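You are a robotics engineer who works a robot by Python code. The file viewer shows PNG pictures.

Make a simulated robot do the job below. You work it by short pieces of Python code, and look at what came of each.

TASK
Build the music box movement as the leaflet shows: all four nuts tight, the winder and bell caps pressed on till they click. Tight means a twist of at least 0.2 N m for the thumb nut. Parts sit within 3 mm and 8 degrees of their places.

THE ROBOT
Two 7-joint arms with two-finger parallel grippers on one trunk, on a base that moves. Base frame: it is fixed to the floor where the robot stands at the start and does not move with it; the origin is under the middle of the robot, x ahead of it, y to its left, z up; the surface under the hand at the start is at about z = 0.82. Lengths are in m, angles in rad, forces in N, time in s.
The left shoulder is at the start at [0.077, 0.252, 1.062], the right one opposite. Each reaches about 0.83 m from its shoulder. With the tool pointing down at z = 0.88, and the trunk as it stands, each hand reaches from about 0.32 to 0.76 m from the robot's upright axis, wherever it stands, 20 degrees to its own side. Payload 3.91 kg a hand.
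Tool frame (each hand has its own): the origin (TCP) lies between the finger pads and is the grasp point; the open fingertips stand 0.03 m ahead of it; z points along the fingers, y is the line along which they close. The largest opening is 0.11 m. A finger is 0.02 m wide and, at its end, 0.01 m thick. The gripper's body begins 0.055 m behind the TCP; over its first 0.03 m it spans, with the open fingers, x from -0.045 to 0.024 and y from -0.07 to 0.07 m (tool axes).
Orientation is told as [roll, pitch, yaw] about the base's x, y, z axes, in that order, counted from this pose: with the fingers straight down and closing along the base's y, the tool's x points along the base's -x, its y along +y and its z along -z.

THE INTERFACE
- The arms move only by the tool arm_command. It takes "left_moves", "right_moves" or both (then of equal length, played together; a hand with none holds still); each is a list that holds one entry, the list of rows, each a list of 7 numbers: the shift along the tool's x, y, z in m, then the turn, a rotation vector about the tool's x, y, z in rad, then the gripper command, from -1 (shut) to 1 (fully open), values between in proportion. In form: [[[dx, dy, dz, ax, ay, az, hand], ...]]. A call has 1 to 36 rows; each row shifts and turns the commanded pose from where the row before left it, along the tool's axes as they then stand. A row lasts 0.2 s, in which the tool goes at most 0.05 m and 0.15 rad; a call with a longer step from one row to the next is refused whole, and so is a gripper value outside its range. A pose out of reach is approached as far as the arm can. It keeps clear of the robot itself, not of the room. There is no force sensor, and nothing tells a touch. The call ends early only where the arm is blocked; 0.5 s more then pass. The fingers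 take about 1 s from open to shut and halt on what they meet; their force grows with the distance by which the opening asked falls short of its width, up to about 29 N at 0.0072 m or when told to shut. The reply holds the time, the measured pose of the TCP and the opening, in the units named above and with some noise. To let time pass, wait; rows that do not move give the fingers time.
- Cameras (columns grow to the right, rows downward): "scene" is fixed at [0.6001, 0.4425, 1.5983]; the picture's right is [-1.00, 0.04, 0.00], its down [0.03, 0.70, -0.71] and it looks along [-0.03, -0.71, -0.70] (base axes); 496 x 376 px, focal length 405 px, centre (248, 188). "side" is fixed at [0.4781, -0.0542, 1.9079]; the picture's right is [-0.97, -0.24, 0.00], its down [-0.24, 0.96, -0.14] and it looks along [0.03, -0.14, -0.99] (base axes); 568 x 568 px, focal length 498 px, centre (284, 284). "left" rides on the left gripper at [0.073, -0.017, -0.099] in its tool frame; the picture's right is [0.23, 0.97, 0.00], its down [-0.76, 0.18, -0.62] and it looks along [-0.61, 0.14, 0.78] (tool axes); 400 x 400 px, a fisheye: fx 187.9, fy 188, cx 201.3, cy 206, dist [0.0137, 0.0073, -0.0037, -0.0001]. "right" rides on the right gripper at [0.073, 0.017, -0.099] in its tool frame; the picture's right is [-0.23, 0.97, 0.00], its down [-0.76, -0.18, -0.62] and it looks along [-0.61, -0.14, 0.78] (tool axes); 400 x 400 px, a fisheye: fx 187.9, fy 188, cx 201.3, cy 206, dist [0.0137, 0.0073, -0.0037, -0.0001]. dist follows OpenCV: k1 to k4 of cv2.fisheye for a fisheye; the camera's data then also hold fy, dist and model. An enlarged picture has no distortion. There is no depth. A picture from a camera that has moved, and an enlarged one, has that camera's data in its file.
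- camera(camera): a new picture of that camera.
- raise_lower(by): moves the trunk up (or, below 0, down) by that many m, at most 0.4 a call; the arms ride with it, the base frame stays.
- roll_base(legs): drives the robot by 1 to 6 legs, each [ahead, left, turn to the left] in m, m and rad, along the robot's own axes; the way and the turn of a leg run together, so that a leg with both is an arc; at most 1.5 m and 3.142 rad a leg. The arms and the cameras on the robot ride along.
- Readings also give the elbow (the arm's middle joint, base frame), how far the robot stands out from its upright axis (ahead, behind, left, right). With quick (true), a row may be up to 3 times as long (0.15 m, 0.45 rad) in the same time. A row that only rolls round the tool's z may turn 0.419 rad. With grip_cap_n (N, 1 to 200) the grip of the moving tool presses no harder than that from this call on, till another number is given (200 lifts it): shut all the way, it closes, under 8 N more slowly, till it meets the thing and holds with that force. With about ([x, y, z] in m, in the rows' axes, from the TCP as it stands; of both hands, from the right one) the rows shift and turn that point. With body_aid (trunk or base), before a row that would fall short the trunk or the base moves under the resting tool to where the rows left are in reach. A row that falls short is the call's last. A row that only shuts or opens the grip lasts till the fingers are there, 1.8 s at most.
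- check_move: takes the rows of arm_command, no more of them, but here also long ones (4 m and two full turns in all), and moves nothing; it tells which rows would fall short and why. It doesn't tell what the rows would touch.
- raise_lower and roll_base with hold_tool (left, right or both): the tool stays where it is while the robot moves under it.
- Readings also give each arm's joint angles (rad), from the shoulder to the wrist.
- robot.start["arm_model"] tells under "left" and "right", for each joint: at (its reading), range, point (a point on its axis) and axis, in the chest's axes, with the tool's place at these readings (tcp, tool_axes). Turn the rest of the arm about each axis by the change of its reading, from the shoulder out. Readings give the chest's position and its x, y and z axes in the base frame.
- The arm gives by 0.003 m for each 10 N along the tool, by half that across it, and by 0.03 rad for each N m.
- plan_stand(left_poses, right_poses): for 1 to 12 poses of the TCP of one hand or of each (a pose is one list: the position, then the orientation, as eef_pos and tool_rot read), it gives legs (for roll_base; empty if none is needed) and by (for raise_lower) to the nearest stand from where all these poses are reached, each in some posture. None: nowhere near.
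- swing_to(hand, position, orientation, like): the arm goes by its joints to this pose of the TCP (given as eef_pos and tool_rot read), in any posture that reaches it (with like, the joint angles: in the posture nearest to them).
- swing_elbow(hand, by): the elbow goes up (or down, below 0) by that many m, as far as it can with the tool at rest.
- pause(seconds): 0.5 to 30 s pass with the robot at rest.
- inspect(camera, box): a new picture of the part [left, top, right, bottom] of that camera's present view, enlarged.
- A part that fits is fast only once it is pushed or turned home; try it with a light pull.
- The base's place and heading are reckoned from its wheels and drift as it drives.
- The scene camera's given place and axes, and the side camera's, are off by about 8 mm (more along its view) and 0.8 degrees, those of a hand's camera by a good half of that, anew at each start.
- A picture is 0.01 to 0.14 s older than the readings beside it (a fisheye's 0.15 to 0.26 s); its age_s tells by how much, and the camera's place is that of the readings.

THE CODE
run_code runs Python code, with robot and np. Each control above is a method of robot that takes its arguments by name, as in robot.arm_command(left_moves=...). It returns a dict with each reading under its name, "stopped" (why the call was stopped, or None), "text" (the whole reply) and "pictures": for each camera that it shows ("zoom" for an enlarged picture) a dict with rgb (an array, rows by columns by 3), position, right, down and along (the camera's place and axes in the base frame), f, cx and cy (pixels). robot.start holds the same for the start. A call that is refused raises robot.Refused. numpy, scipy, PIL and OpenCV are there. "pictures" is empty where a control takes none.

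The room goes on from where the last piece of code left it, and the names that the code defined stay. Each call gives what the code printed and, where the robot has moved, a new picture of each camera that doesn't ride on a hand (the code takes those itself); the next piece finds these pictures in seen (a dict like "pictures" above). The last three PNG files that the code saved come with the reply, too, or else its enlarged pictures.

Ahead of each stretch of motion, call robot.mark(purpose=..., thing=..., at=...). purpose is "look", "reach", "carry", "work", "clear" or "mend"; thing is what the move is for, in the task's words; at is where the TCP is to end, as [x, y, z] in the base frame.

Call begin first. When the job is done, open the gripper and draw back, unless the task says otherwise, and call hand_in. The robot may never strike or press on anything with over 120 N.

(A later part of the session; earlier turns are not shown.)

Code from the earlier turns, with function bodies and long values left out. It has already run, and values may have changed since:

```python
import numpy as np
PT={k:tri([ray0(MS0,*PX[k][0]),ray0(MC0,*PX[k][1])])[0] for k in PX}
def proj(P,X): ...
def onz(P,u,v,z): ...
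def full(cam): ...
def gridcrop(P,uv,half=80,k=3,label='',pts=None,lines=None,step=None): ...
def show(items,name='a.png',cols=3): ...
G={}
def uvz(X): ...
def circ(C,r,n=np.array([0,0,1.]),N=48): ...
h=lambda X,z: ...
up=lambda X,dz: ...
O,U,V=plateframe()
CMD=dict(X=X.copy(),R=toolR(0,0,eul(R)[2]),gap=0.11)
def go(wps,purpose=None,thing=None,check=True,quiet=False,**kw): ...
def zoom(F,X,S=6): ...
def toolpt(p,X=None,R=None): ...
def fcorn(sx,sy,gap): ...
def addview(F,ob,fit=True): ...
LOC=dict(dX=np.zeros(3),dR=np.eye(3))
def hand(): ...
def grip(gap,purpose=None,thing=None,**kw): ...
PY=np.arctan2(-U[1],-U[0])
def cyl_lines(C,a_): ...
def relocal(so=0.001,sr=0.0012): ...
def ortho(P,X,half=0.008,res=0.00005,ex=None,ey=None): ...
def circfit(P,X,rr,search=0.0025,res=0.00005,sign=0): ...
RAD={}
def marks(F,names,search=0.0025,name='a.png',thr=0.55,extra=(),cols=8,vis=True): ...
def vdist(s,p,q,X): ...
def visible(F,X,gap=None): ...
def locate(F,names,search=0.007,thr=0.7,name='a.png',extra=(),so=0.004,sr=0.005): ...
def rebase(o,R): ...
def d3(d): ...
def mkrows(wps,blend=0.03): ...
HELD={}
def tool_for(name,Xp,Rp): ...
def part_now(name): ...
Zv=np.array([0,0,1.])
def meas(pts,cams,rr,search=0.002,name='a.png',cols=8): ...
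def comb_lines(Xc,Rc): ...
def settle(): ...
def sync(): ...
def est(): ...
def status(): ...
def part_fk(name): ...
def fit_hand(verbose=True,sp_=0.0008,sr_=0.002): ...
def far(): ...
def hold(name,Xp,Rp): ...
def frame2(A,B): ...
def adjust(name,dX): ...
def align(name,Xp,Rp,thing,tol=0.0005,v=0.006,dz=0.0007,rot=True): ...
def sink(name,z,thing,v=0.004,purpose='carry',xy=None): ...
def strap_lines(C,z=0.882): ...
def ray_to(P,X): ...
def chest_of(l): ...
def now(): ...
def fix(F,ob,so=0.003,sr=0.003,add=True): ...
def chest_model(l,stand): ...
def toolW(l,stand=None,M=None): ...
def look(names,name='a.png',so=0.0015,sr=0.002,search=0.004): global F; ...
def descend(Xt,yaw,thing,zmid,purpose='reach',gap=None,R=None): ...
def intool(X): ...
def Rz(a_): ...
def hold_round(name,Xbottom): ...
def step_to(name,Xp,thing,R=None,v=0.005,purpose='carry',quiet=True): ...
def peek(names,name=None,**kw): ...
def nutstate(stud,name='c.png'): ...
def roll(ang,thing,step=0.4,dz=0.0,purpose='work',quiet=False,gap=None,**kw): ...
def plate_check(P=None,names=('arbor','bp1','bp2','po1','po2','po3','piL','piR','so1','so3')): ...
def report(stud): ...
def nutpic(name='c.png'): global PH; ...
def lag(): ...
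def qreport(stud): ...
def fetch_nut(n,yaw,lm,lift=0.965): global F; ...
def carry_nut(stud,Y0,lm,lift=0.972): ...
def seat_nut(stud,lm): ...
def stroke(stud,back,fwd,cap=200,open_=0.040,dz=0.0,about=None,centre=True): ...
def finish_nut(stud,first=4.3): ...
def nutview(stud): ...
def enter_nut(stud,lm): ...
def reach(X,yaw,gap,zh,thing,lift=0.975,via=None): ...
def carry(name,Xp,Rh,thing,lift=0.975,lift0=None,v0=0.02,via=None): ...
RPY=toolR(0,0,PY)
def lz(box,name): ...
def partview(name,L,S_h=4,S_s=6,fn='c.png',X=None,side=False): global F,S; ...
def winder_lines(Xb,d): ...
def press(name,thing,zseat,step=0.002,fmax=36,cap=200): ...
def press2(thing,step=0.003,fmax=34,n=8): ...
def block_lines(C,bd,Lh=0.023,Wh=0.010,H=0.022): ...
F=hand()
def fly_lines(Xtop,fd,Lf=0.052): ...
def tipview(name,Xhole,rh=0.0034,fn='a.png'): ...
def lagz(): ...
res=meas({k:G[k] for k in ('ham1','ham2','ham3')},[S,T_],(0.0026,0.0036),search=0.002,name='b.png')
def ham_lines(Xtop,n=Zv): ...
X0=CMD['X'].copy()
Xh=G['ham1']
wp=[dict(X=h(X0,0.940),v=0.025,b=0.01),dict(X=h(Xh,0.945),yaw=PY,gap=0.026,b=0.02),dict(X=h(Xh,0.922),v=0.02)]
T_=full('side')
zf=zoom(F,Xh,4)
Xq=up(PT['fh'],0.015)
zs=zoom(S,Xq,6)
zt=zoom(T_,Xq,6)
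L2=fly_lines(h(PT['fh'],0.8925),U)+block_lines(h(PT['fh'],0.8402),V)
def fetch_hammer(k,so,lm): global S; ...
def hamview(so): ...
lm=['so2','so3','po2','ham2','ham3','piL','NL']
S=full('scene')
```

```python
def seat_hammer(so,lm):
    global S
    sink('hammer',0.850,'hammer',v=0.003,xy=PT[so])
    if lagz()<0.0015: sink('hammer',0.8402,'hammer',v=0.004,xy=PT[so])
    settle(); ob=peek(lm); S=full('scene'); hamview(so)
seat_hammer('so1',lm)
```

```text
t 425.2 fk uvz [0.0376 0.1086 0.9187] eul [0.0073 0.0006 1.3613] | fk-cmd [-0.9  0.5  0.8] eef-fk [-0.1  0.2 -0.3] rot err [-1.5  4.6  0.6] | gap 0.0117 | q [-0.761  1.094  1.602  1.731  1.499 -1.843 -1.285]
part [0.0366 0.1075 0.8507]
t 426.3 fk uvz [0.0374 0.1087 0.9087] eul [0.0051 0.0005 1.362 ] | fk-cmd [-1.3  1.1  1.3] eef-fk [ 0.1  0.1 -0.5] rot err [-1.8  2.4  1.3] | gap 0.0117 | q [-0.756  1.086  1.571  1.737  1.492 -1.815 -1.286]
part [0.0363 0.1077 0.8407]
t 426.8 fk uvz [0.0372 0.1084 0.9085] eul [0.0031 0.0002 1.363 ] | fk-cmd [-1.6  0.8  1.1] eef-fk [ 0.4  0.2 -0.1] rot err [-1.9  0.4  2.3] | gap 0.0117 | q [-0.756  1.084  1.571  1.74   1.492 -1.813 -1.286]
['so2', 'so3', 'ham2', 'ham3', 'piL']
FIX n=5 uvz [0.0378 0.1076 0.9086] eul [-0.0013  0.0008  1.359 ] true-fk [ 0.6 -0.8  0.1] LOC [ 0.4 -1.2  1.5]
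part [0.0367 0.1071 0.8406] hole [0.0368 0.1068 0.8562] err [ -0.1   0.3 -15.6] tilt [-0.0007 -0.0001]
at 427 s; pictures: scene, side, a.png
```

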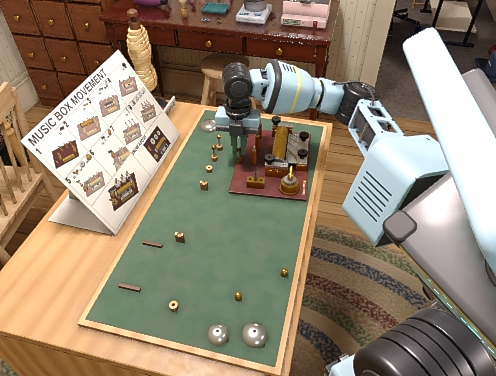

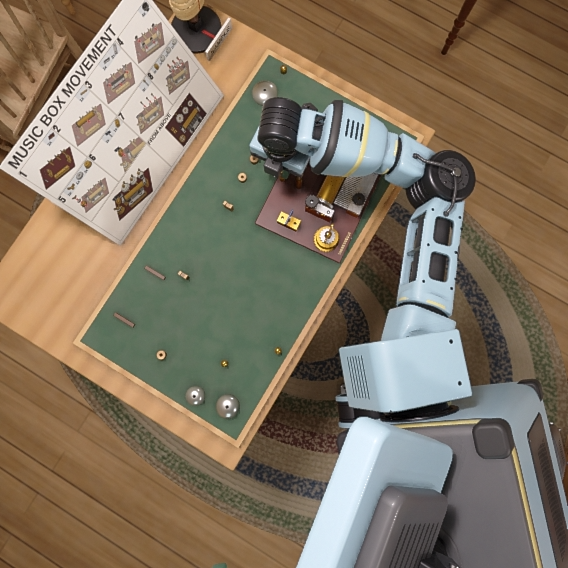

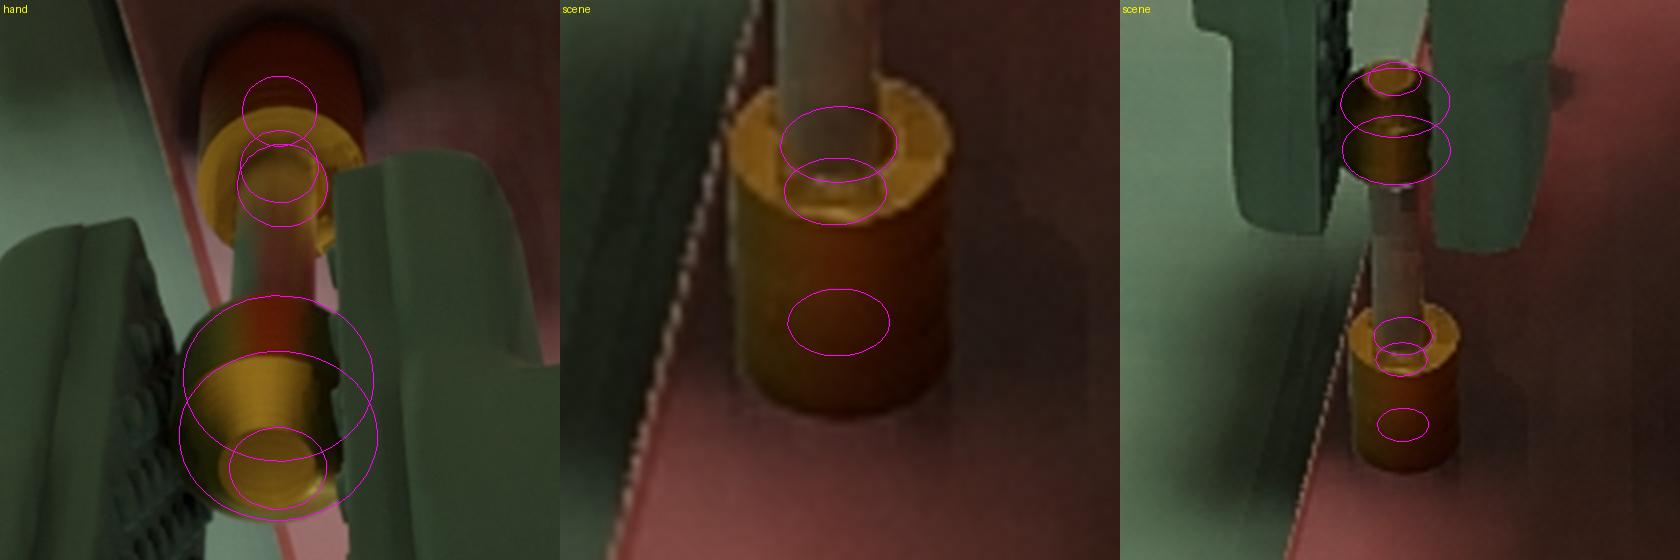

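```python
def to_hammer(k,lm):
    sync(); grip(0.024,'clear','hammer')
    X0=CMD['X'].copy(); Xh=G[k]
    go([dict(X=h(X0,0.940),v=0.025,b=0.008),dict(X=h(Xh,0.938),yaw=PY,b=0.012),dict(X=h(Xh,0.921),v=0.02)],'reach','hammer',quiet=True); settle()
    ob=look(lm,name='c.png'); return ob
PT['hm1']=h(PT['so1'],0.8946); RAD['hm1']=RAD['ham1']
ob=to_hammer('ham2',['ham2','ham3','so2','so3','po2','po3','po1','bellL'])
if len(ob)>=3:
    lm=['so3','po1','po2','po3','ham3','NR','piR','NC2','piL','NL']
    fetch_hammer('ham2','so2',lm)
```

```text
t 427.3 fk uvz [0.0383 0.1077 0.9085] eul [-0.001   0.0004  1.3571] | fk-cmd [ 0.5  0.1 -0.1] eef-fk [-0.5  0.   0.1] rot err [ 0.5  0.2 -1.9] | gap 0.0238 | q [-0.756  1.084  1.571  1.738  1.492 -1.813 -1.286]
t 429.5 fk uvz [0.0532 0.1837 0.9215] eul [0.0001 0.0035 1.3677] | fk-cmd [1.6 0.6 0.5] eef-fk [-0.4 -0.1 -0.4] rot err [-3.4  0.8  2.1] | gap 0.0238 | q [-0.754  1.314  1.567  1.384  1.459 -1.801 -1.424]
['ham3', 'so2', 'so3', 'po1', 'bellL']
FIX n=5 uvz [0.0529 0.1842 0.9212] eul [0.003  0.002  1.3699] true-fk [-0.4  0.5 -0.4] LOC [ 0.  -0.7  1.1]
t 430.3 fk uvz [0.0508 0.183  0.9024] eul [0.005  0.0018 1.3702] | fk-cmd [-0.8 -0.1 -0.6] eef-fk [ 0.3 -0.  -0.3] rot err [-0.7  5.2  4.6] | gap 0.0238 | q [-0.784  1.302  1.518  1.401  1.482 -1.731 -1.412]
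t 430.8 fk uvz [0.0512 0.1834 0.8973] eul [0.0031 0.0007 1.3706] | fk-cmd [-1.2  0.3 -0.8] eef-fk [ 0.3  1.1 -0.8] rot err [-0.   3.2  5. ] | gap 0.0238 | q [-0.784  1.3    1.503  1.4    1.485 -1.714 -1.414]
t 432.1 fk uvz [0.0518 0.1826 0.8971] eul [0.003  0.0015 1.3685] | fk-cmd [-0.7 -0.6 -1. ] eef-fk [-1.2 -0.2  0.2] rot err [-0.8  3.3  2.9] | gap 0.012 | q [-0.784  1.297  1.503  1.403  1.484 -1.714 -1.412]
[-0.0003 -0.0007  0.0681]
t 434.3 fk uvz [0.1015 0.1072 0.9353] eul [-0.0029 -0.0044  1.3596] | fk-cmd [-0.6  0.3  1.1] eef-fk [-0.9  0.8 -0.6] rot err [ 3.7 -3.8 -6. ] | gap 0.012 | q [-0.756  1.087  1.672  1.541  1.442 -1.89  -1.497]
['so3', 'ham3', 'NR', 'piR', 'NC2']
FIX n=5 uvz [0.1015 0.1074 0.9354] eul [-0.002  -0.0066  1.3615] true-fk [0.  0.2 0.1] LOC [ 0.1 -0.5  1.2]
part [0.1008 0.1075 0.8673] hole [0.1018 0.1069 0.8562] err [-1.   0.7 11.1] tilt [ 0.0081 -0.0051]
at 434 s; pictures: scene, side, c.png, b.png, a.png
```

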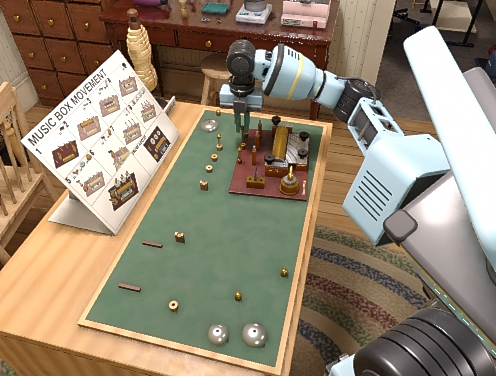

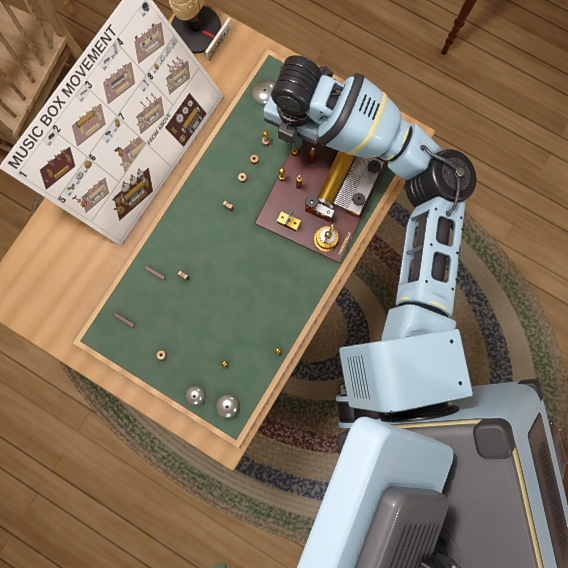

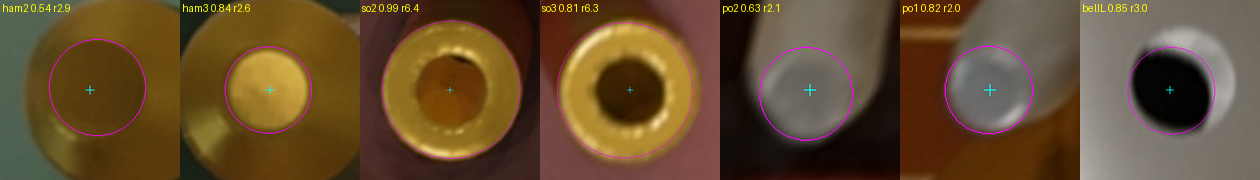

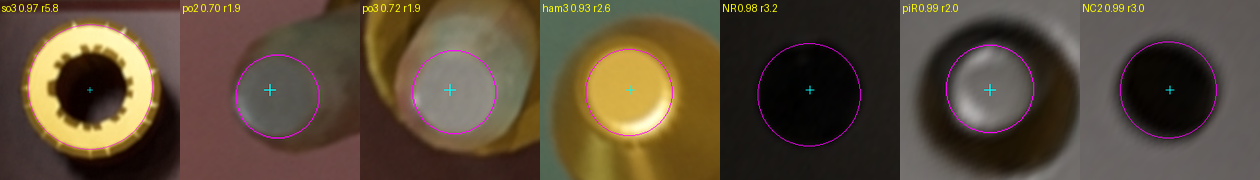

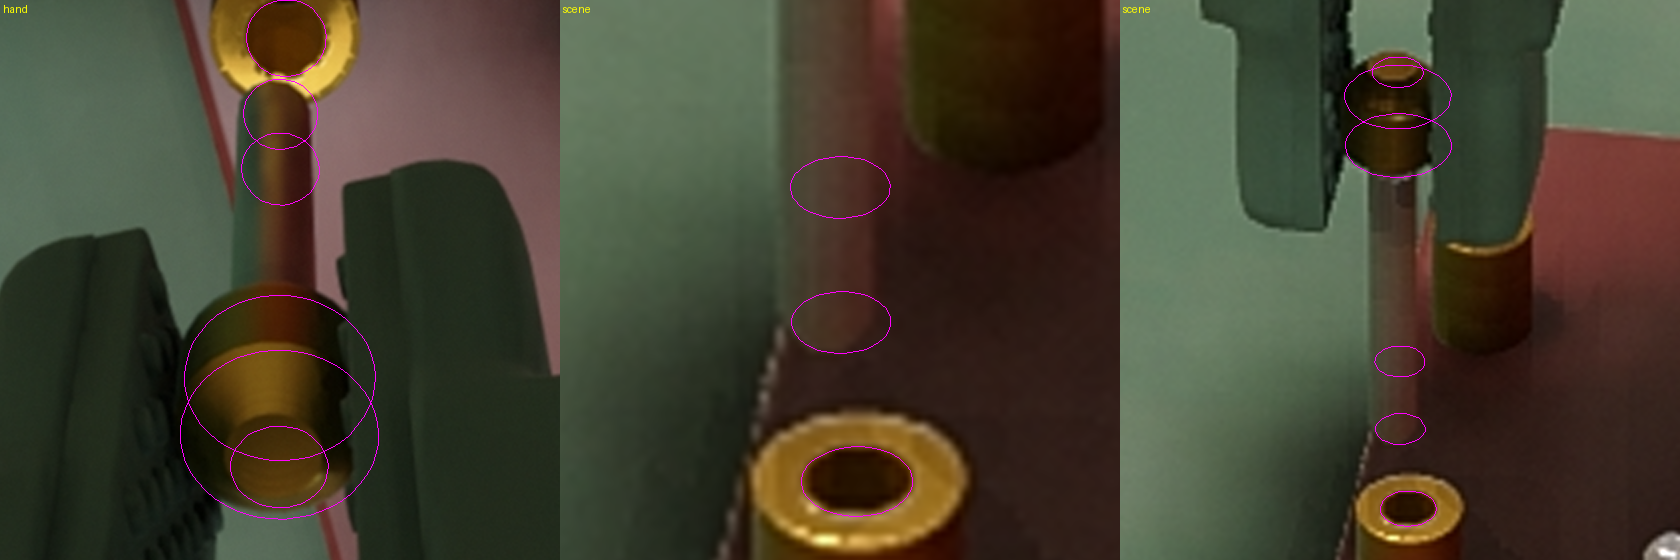

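```python
adjust('hammer',0.0007*V-0.0001*U)
step_to('hammer',up(PT['so2'],0.002),'hammer',R=RPY,v=0.004); settle()
lm=['so3','ham3','NR','piR','NC2']
ob=peek(lm); S=full('scene'); hamview('so2')
```

```text
t 435.9 fk uvz [0.1016 0.1055 0.9256] eul [-0.0012  0.0045  1.3737] | fk-cmd [-0.6 -0.7 -0.6] eef-fk [ 1.1 -1.3 -0. ] rot err [-4.6 -0.3  8.2] | gap 0.012 | q [-0.752  1.073  1.642  1.56   1.433 -1.866 -1.504]
['so3', 'ham3', 'NR', 'piR', 'NC2']
FIX n=5 uvz [0.1019 0.1056 0.9256] eul [-0.0034  0.0021  1.3721] true-fk [0.4 0.1 0. ] LOC [ 0.4 -0.3  1.2]
part [0.1017 0.1065 0.8576] hole [0.1018 0.1069 0.8562] err [-0.1 -0.4  1.4] tilt [-0.0006 -0.0065]
at 436 s; pictures: scene, side, a.png
```

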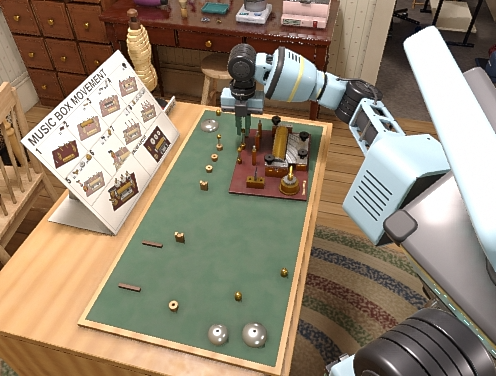

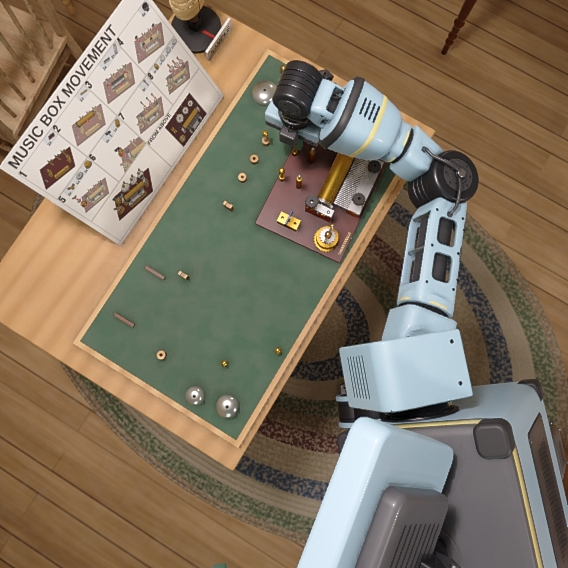

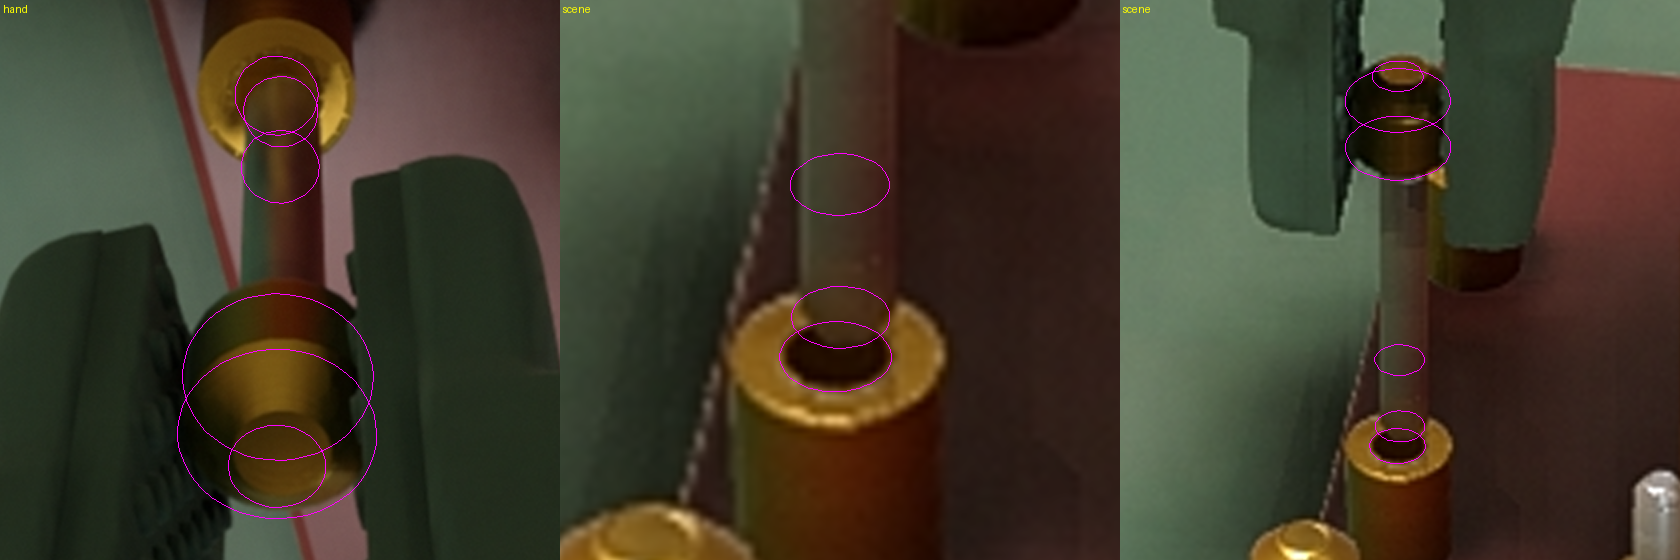

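```python
adjust('hammer',-0.0003*V)
seat_hammer('so2',lm)
```

```text
t 437.0 fk uvz [0.1023 0.1059 0.9186] eul [-0.0074  0.0019  1.3712] | fk-cmd [ 0.  -0.9 -0.1] eef-fk [-0.8  0.7 -0.4] rot err [-3.4 -6.8  5.6] | gap 0.012 | q [-0.747  1.066  1.621  1.564  1.431 -1.845 -1.504]
part [0.102  0.1068 0.8505]
t 437.9 fk uvz [0.1024 0.1056 0.908 ] eul [-0.0046  0.002   1.3711] | fk-cmd [ 0.3 -1.3 -0.4] eef-fk [-0.9  1.5  0.4] rot err [-2.9 -4.1  5.5] | gap 0.012 | q [-0.742  1.059  1.588  1.567  1.429 -1.819 -1.504]
part [0.1021 0.1063 0.8399]
t 438.4 fk uvz [0.102  0.1064 0.9081] eul [0.002  0.0037 1.3721] | fk-cmd [-0.1 -0.5 -0.2] eef-fk [-0.8  1.1  0.2] rot err [-3.2  2.7  6.5] | gap 0.012 | q [-0.744  1.065  1.588  1.562  1.429 -1.824 -1.504]
['so3', 'ham3', 'NR', 'piR']
FIX n=4 uvz [0.102  0.1062 0.9077] eul [-0.0019  0.0003  1.3713] true-fk [-0.  -0.2 -0.4] LOC [ 0.4 -0.5  0.8]
part [0.1016 0.1067 0.8397] hole [0.1018 0.1069 0.8562] err [ -0.2  -0.2 -16.5] tilt [ 0.0012 -0.005 ]
at 438 s; pictures: scene, side, a.png
```

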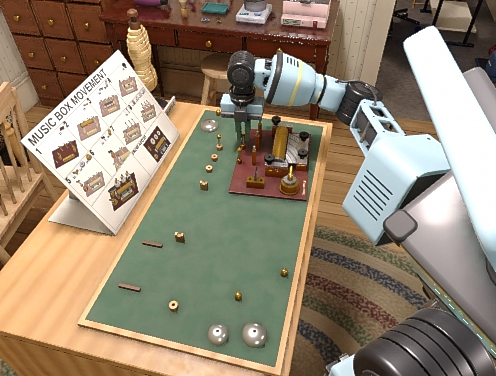

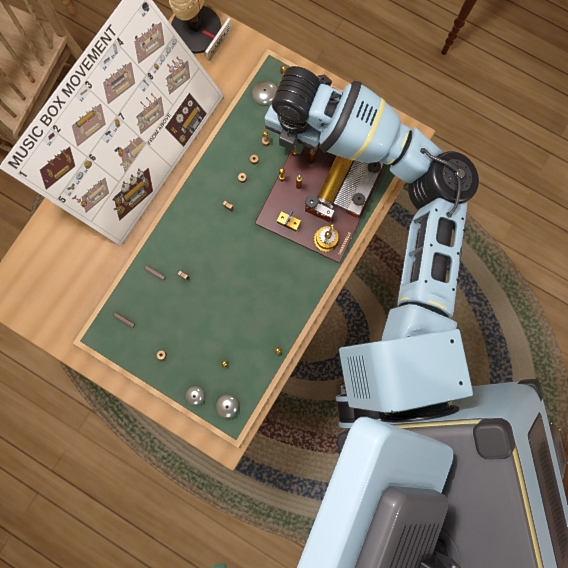

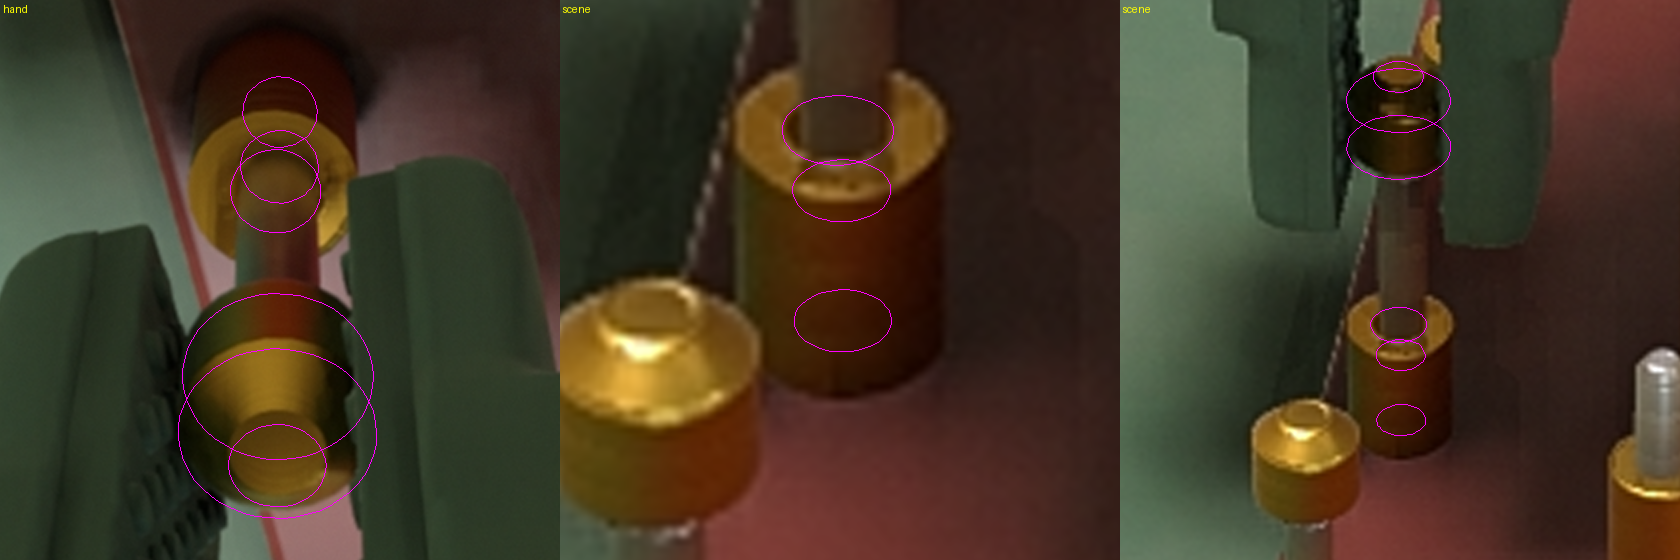

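```python
ob=to_hammer('ham3',['ham3','so3','po2','po3','NR','piR','bellL'])
if len(ob)>=2:
    lm=['po3','NR','piR','NC2','bellL','po2']
    fetch_hammer('ham3','so3',lm)
```

```text
t 439.0 fk uvz [0.1014 0.1064 0.9079] eul [-0.0031  0.0006  1.3731] | fk-cmd [-0.5  0.2  0.1] eef-fk [ 0.6 -0.4 -0.1] rot err [-0.6 -1.   1.8] | gap 0.0237 | q [-0.742  1.065  1.587  1.564  1.428 -1.824 -1.504]
t 440.8 fk uvz [0.1031 0.1769 0.9205] eul [-0.0052  0.0001  1.361 ] | fk-cmd [ 1.2 -1.4 -0.5] eef-fk [ 0.8 -0.3 -0. ] rot err [-1.1 -5.  -4.6] | gap 0.0237 | q [-0.742  1.292  1.58   1.26   1.408 -1.803 -1.569]
['so3', 'bellL']
FIX n=2 uvz [0.1024 0.1767 0.9215] eul [-0.0052 -0.0003  1.3637] true-fk [-0.7 -0.1  0.9] LOC [-0.3 -0.7  1.8]
t 441.5 fk uvz [0.1018 0.1792 0.9019] eul [ 0.0033 -0.0003  1.3628] | fk-cmd [-0.1  0.9 -1.1] eef-fk [-0.9  0.  -0.1] rot err [ 0.9  3.2 -2.8] | gap 0.0237 | q [-0.742  1.293  1.517  1.251  1.428 -1.751 -1.567]
t 442.1 fk uvz [0.1012 0.1786 0.8983] eul [0.0033 0.0002 1.3656] | fk-cmd [-0.8  1.3 -0.3] eef-fk [-0.1 -0.  -0.5] rot err [0.5 3.3 0. ] | gap 0.0237 | q [-0.785  1.29   1.527  1.257  1.449 -1.726 -1.564]
t 443.2 fk uvz [0.1012 0.179  0.8983] eul [0.0013 0.0002 1.3656] | fk-cmd [-0.8  1.7 -0.3] eef-fk [-0.  -0.3 -0.5] rot err [0.1 1.3 0. ] | gap 0.0117 | q [-0.785  1.29   1.527  1.257  1.449 -1.724 -1.564]
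[0.0007 0.0007 0.0693]
t 445.4 fk uvz [0.1601 0.1065 0.9372] eul [-0.0026 -0.0006  1.3641] | fk-cmd [ 0.7 -0.3  1.7] eef-fk [-0.8 -0.4 -0. ] rot err [ 0.  -2.7 -1.5] | gap 0.0117 | q [-0.764  1.112  1.705  1.328  1.363 -1.89  -1.703]
['NR', 'piR', 'NC2']
FIX n=3 uvz [0.1606 0.1073 0.9368] eul [-0.0018  0.0004  1.3651] true-fk [ 0.5  0.8 -0.4] LOC [0.2 0.1 1.3]
part [0.1613 0.1074 0.8675] hole [0.16   0.1068 0.8562] err [ 1.3  0.6 11.3] tilt [-0.0002 -0.0031]
at 445 s; pictures: scene, side, c.png, b.png, a.png
```

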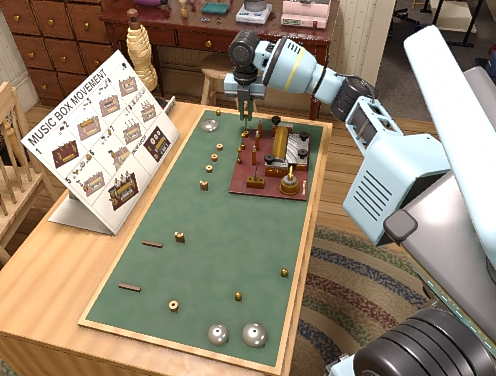

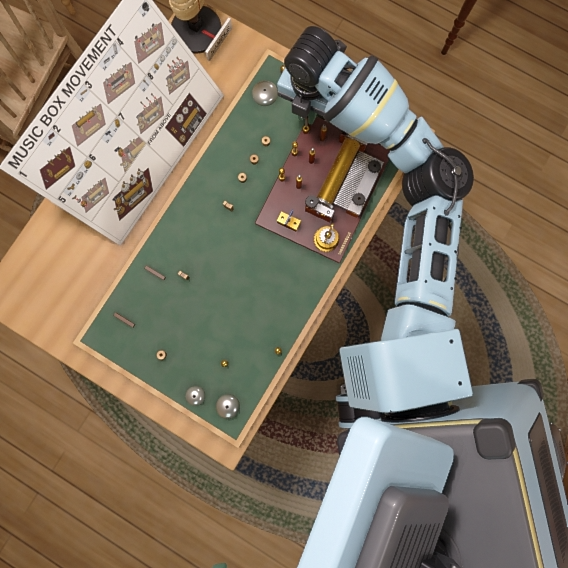

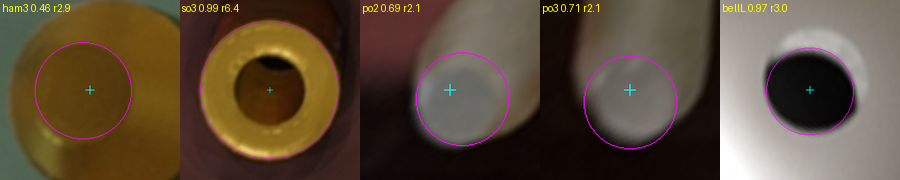

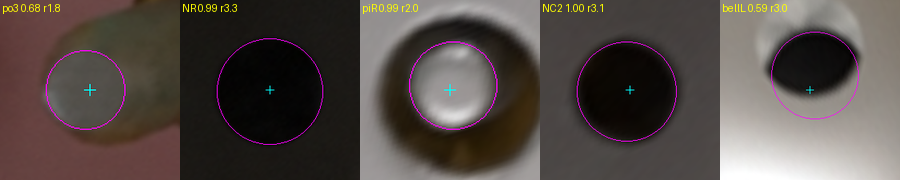

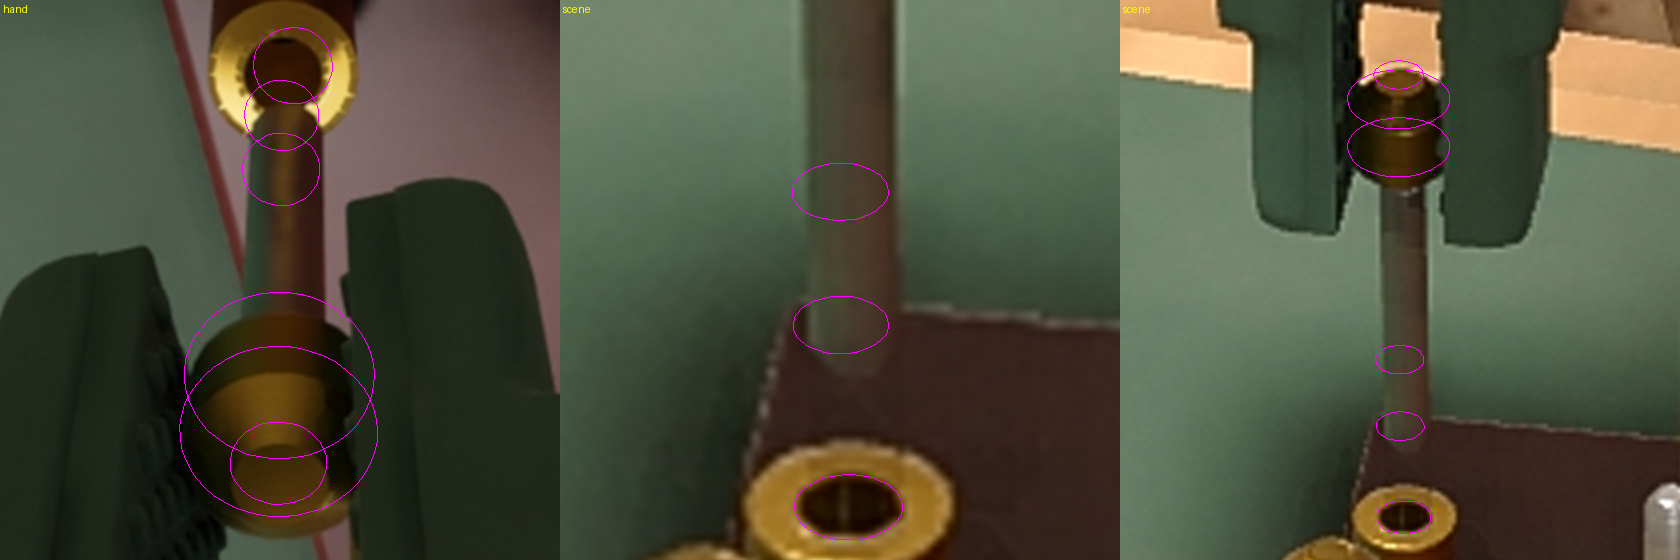

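```python
_visible=visible
def visible(F,X,gap=None):
    if any(np.allclose(X,PT[k]) for k in FORCE): return True
    return _visible(F,X,gap)
FORCE=['so3']
lm=['so3','po3','NR','piR','NC2']
ob=look(lm,name='b.png',search=0.002)
adjust('hammer',-0.0016*U)
hamview('so3')
```

```text
['so3', 'NR', 'piR', 'NC2']
FIX n=4 uvz [0.1602 0.1068 0.9356] eul [0.0012 0.0008 1.3653] true-fk [-0.4 -0.5 -1.2] LOC [-0.2 -0.4  0.1]
part [0.1594 0.1067 0.8663] hole [0.16   0.1068 0.8562] err [-0.7 -0.1 10.1] tilt [-0.0007 -0.0001]
at 445 s; pictures: b.png, a.png
```

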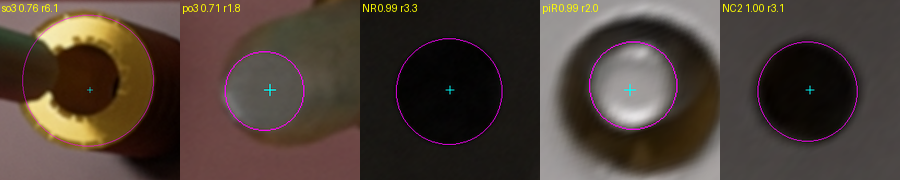

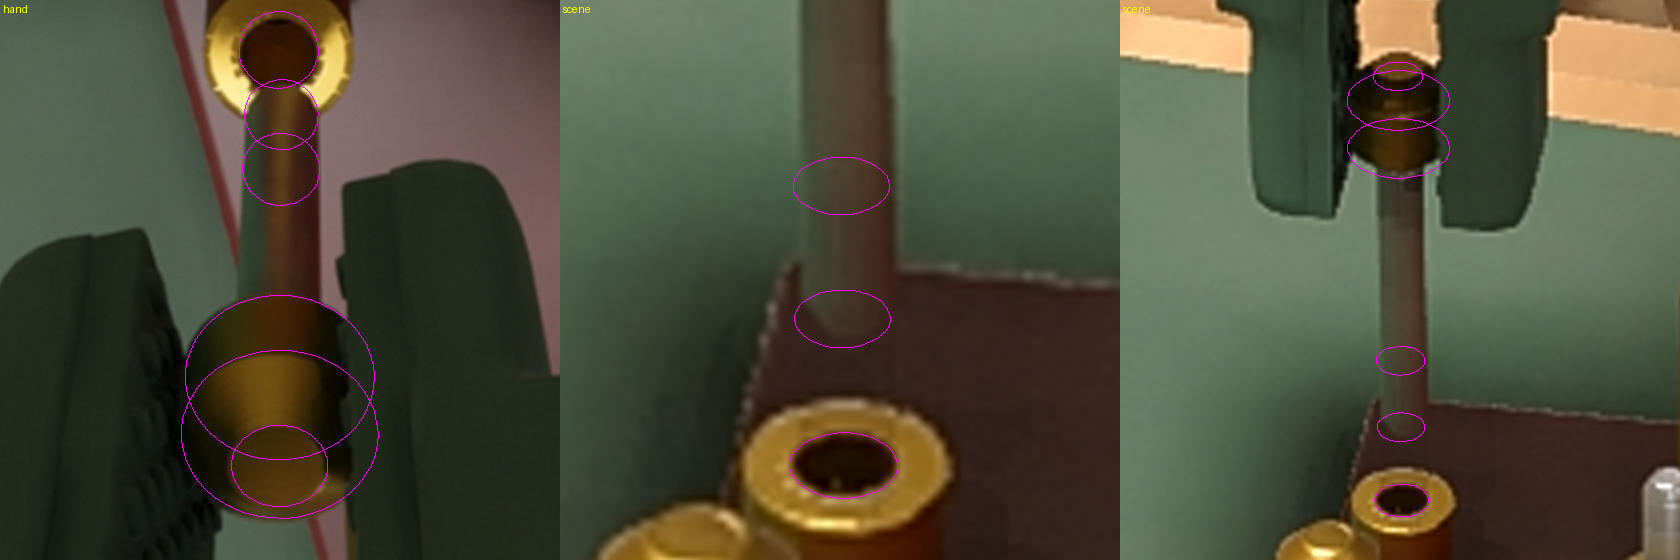

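```python
LOC['dX']=LOC['dX']+0.0006*Zv+0.0003*U; sync()
step_to('hammer',up(PT['so3'],0.002),'hammer',v=0.004); settle()
F=hand(); S=full('scene'); hamview('so3')
```

```text
t 447.0 fk uvz [0.1603 0.1073 0.9257] eul [0.003  0.0017 1.3674] | fk-cmd [-0.6  0.4 -1.8] eef-fk [-0.   0.8 -0. ] rot err [-0.5  1.9  2.1] | gap 0.0117 | q [-0.756  1.105  1.67   1.333  1.367 -1.864 -1.702]
part [0.1595 0.1071 0.8564] hole [0.16   0.1068 0.8562] err [-0.5  0.3  0.2] tilt [-0.0015  0.0016]
at 447 s; pictures: scene, side, a.png
```

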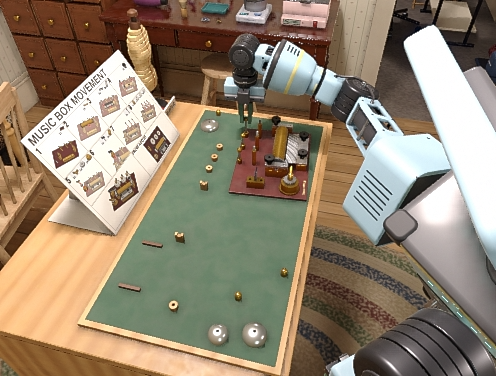

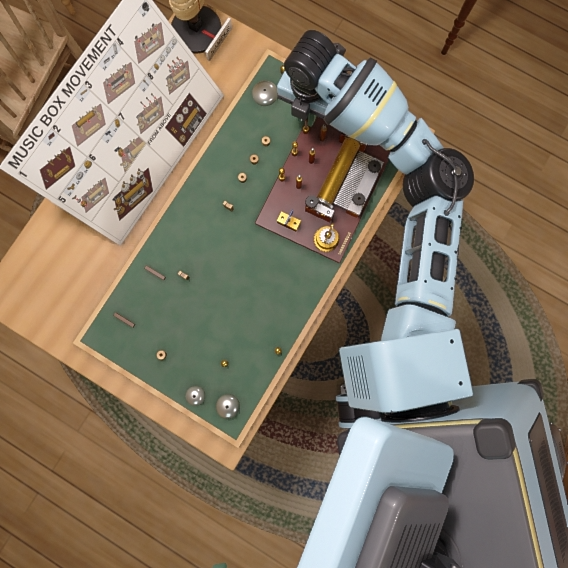

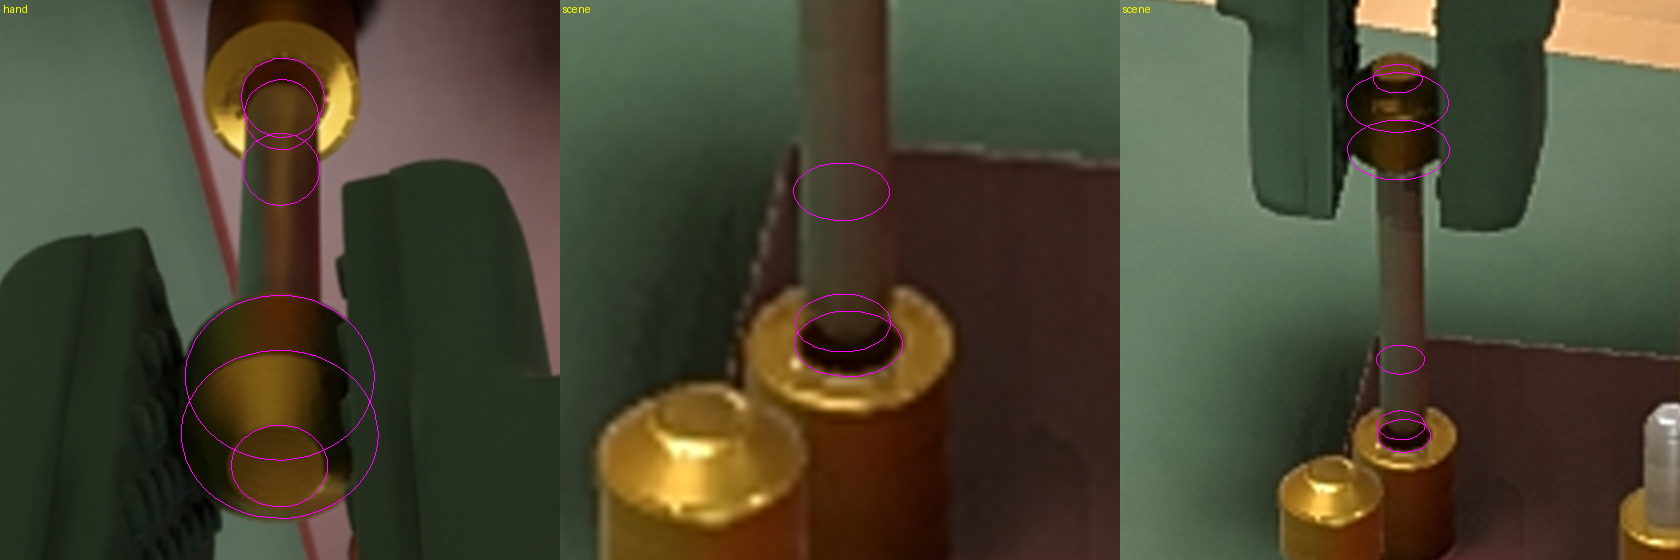

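```python
adjust('hammer',0.0008*Zv+0.0004*U)
sink('hammer',0.850,'hammer',v=0.003,xy=PT['so3'])
if lagz()<0.0010: sink('hammer',0.8402,'hammer',v=0.004,xy=PT['so3'])
settle(); F=hand(); S=full('scene'); hamview('so3')
```

```text
t 448.0 fk uvz [0.1606 0.1058 0.9189] eul [0.0009 0.0006 1.3666] | fk-cmd [-0.4 -0.9 -1.4] eef-fk [-1.9  0.7 -1.3] rot err [ 0.2 -0.4  1.3] | gap 0.0117 | q [-0.749  1.094  1.649  1.342  1.37  -1.847 -1.7  ]
part [0.1601 0.1057 0.8504]
t 449.6 fk uvz [0.1599 0.1063 0.9098] eul [ 0.0013 -0.0029  1.3665] | fk-cmd [-1.2 -1.  -0.3] eef-fk [-1.1  0.3 -1.3] rot err [ 3.7 -0.7  1.3] | gap 0.0117 | q [-0.738  1.089  1.618  1.344  1.374 -1.826 -1.698]
part [0.1591 0.1062 0.8413]
t 450.1 fk uvz [0.1599 0.1063 0.9104] eul [ 0.0004 -0.0033  1.3663] | fk-cmd [-1.2 -1.   0.3] eef-fk [-1.1  0.3 -1.5] rot err [ 3.9 -1.7  1. ] | gap 0.0117 | q [-0.738  1.089  1.62   1.344  1.374 -1.827 -1.698]
part [0.1591 0.1063 0.8419] hole [0.16   0.1068 0.8562] err [ -0.9  -0.6 -14.3] tilt [ 0.0035 -0.001 ]
at 450 s; pictures: scene, side, a.png
```

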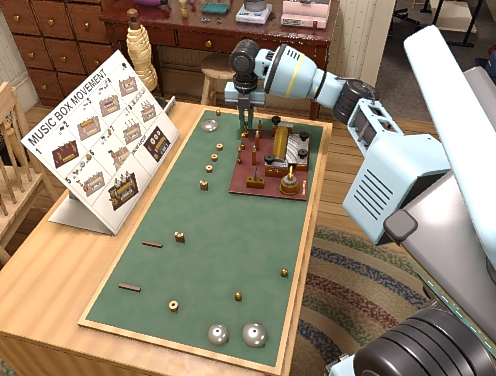

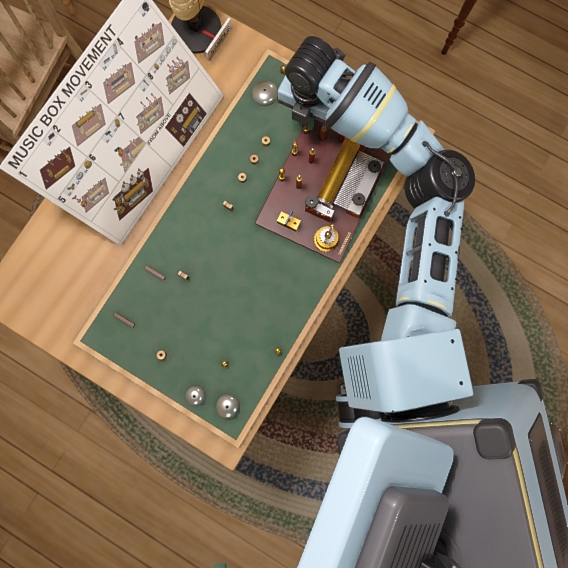

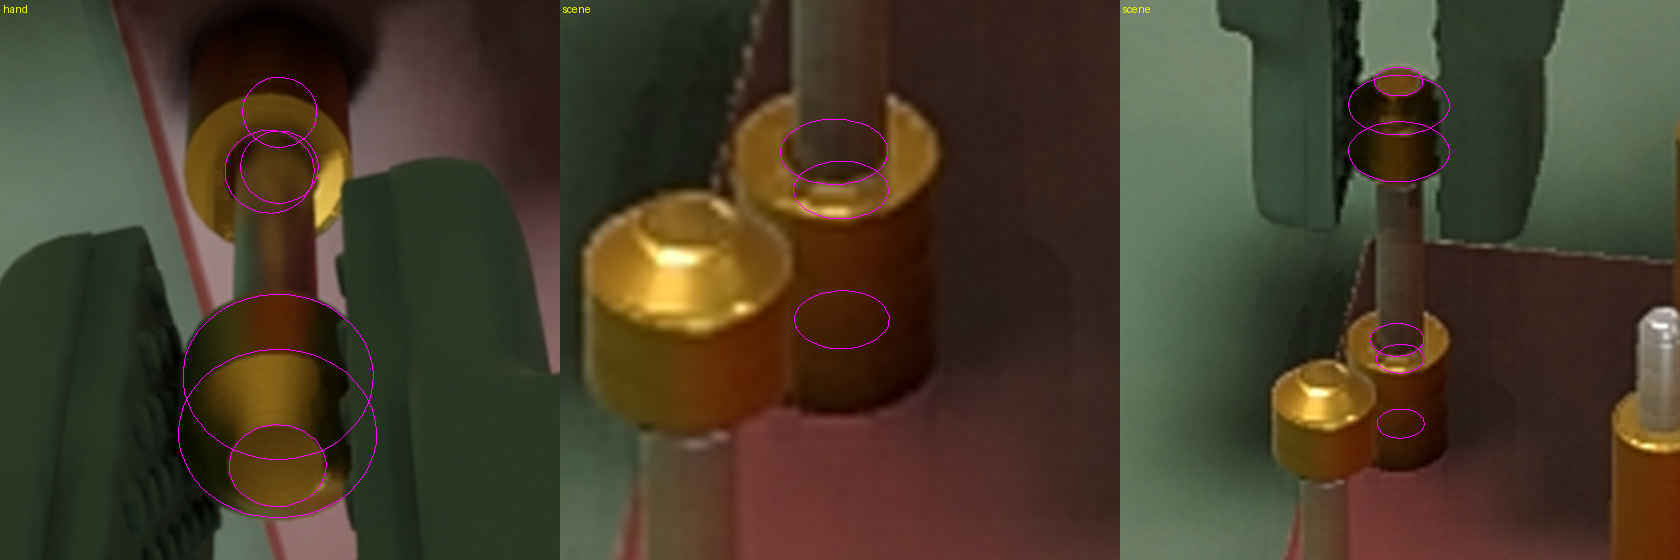

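```python
S=full('scene'); T_=full('side'); it=[]
def bell_lines(Xtop,r,H=0.0205): return [circ(Xtop,0.0035),circ(up(Xtop,-H),r),circ(up(Xtop,-H+0.004),r)]
BR={'bellL':0.029,'bellM':0.025,'bellS':0.021}
for P in (S,T_):
    for k in BR:
        z=zoom(P,PT[k],6); it.append(gridcrop(z,proj(z,up(PT[k],-0.01)),200 if (P is S and k!='bellL') else 200,1.3,k,lines=bell_lines(h(PT[k],0.8492),BR[k],0.0202)))
show(it,'a.png',3)
it=[]
def cap_lines(Xtop,n=Zv): return [circ(Xtop,0.0028),circ(Xtop-0.006*n,0.0075),circ(Xtop-0.02*n,0.0075)]
for P in (S,T_):
    for k in ('cap1','cap2','cap3'):
        z=zoom(P,G[k],6); it.append(gridcrop(z,proj(z,up(G[k],-0.01)),50,4,k,lines=cap_lines(G[k])))
show(it,'b.png',3)
```

```text
at 450 s; pictures: a.png, b.png
```

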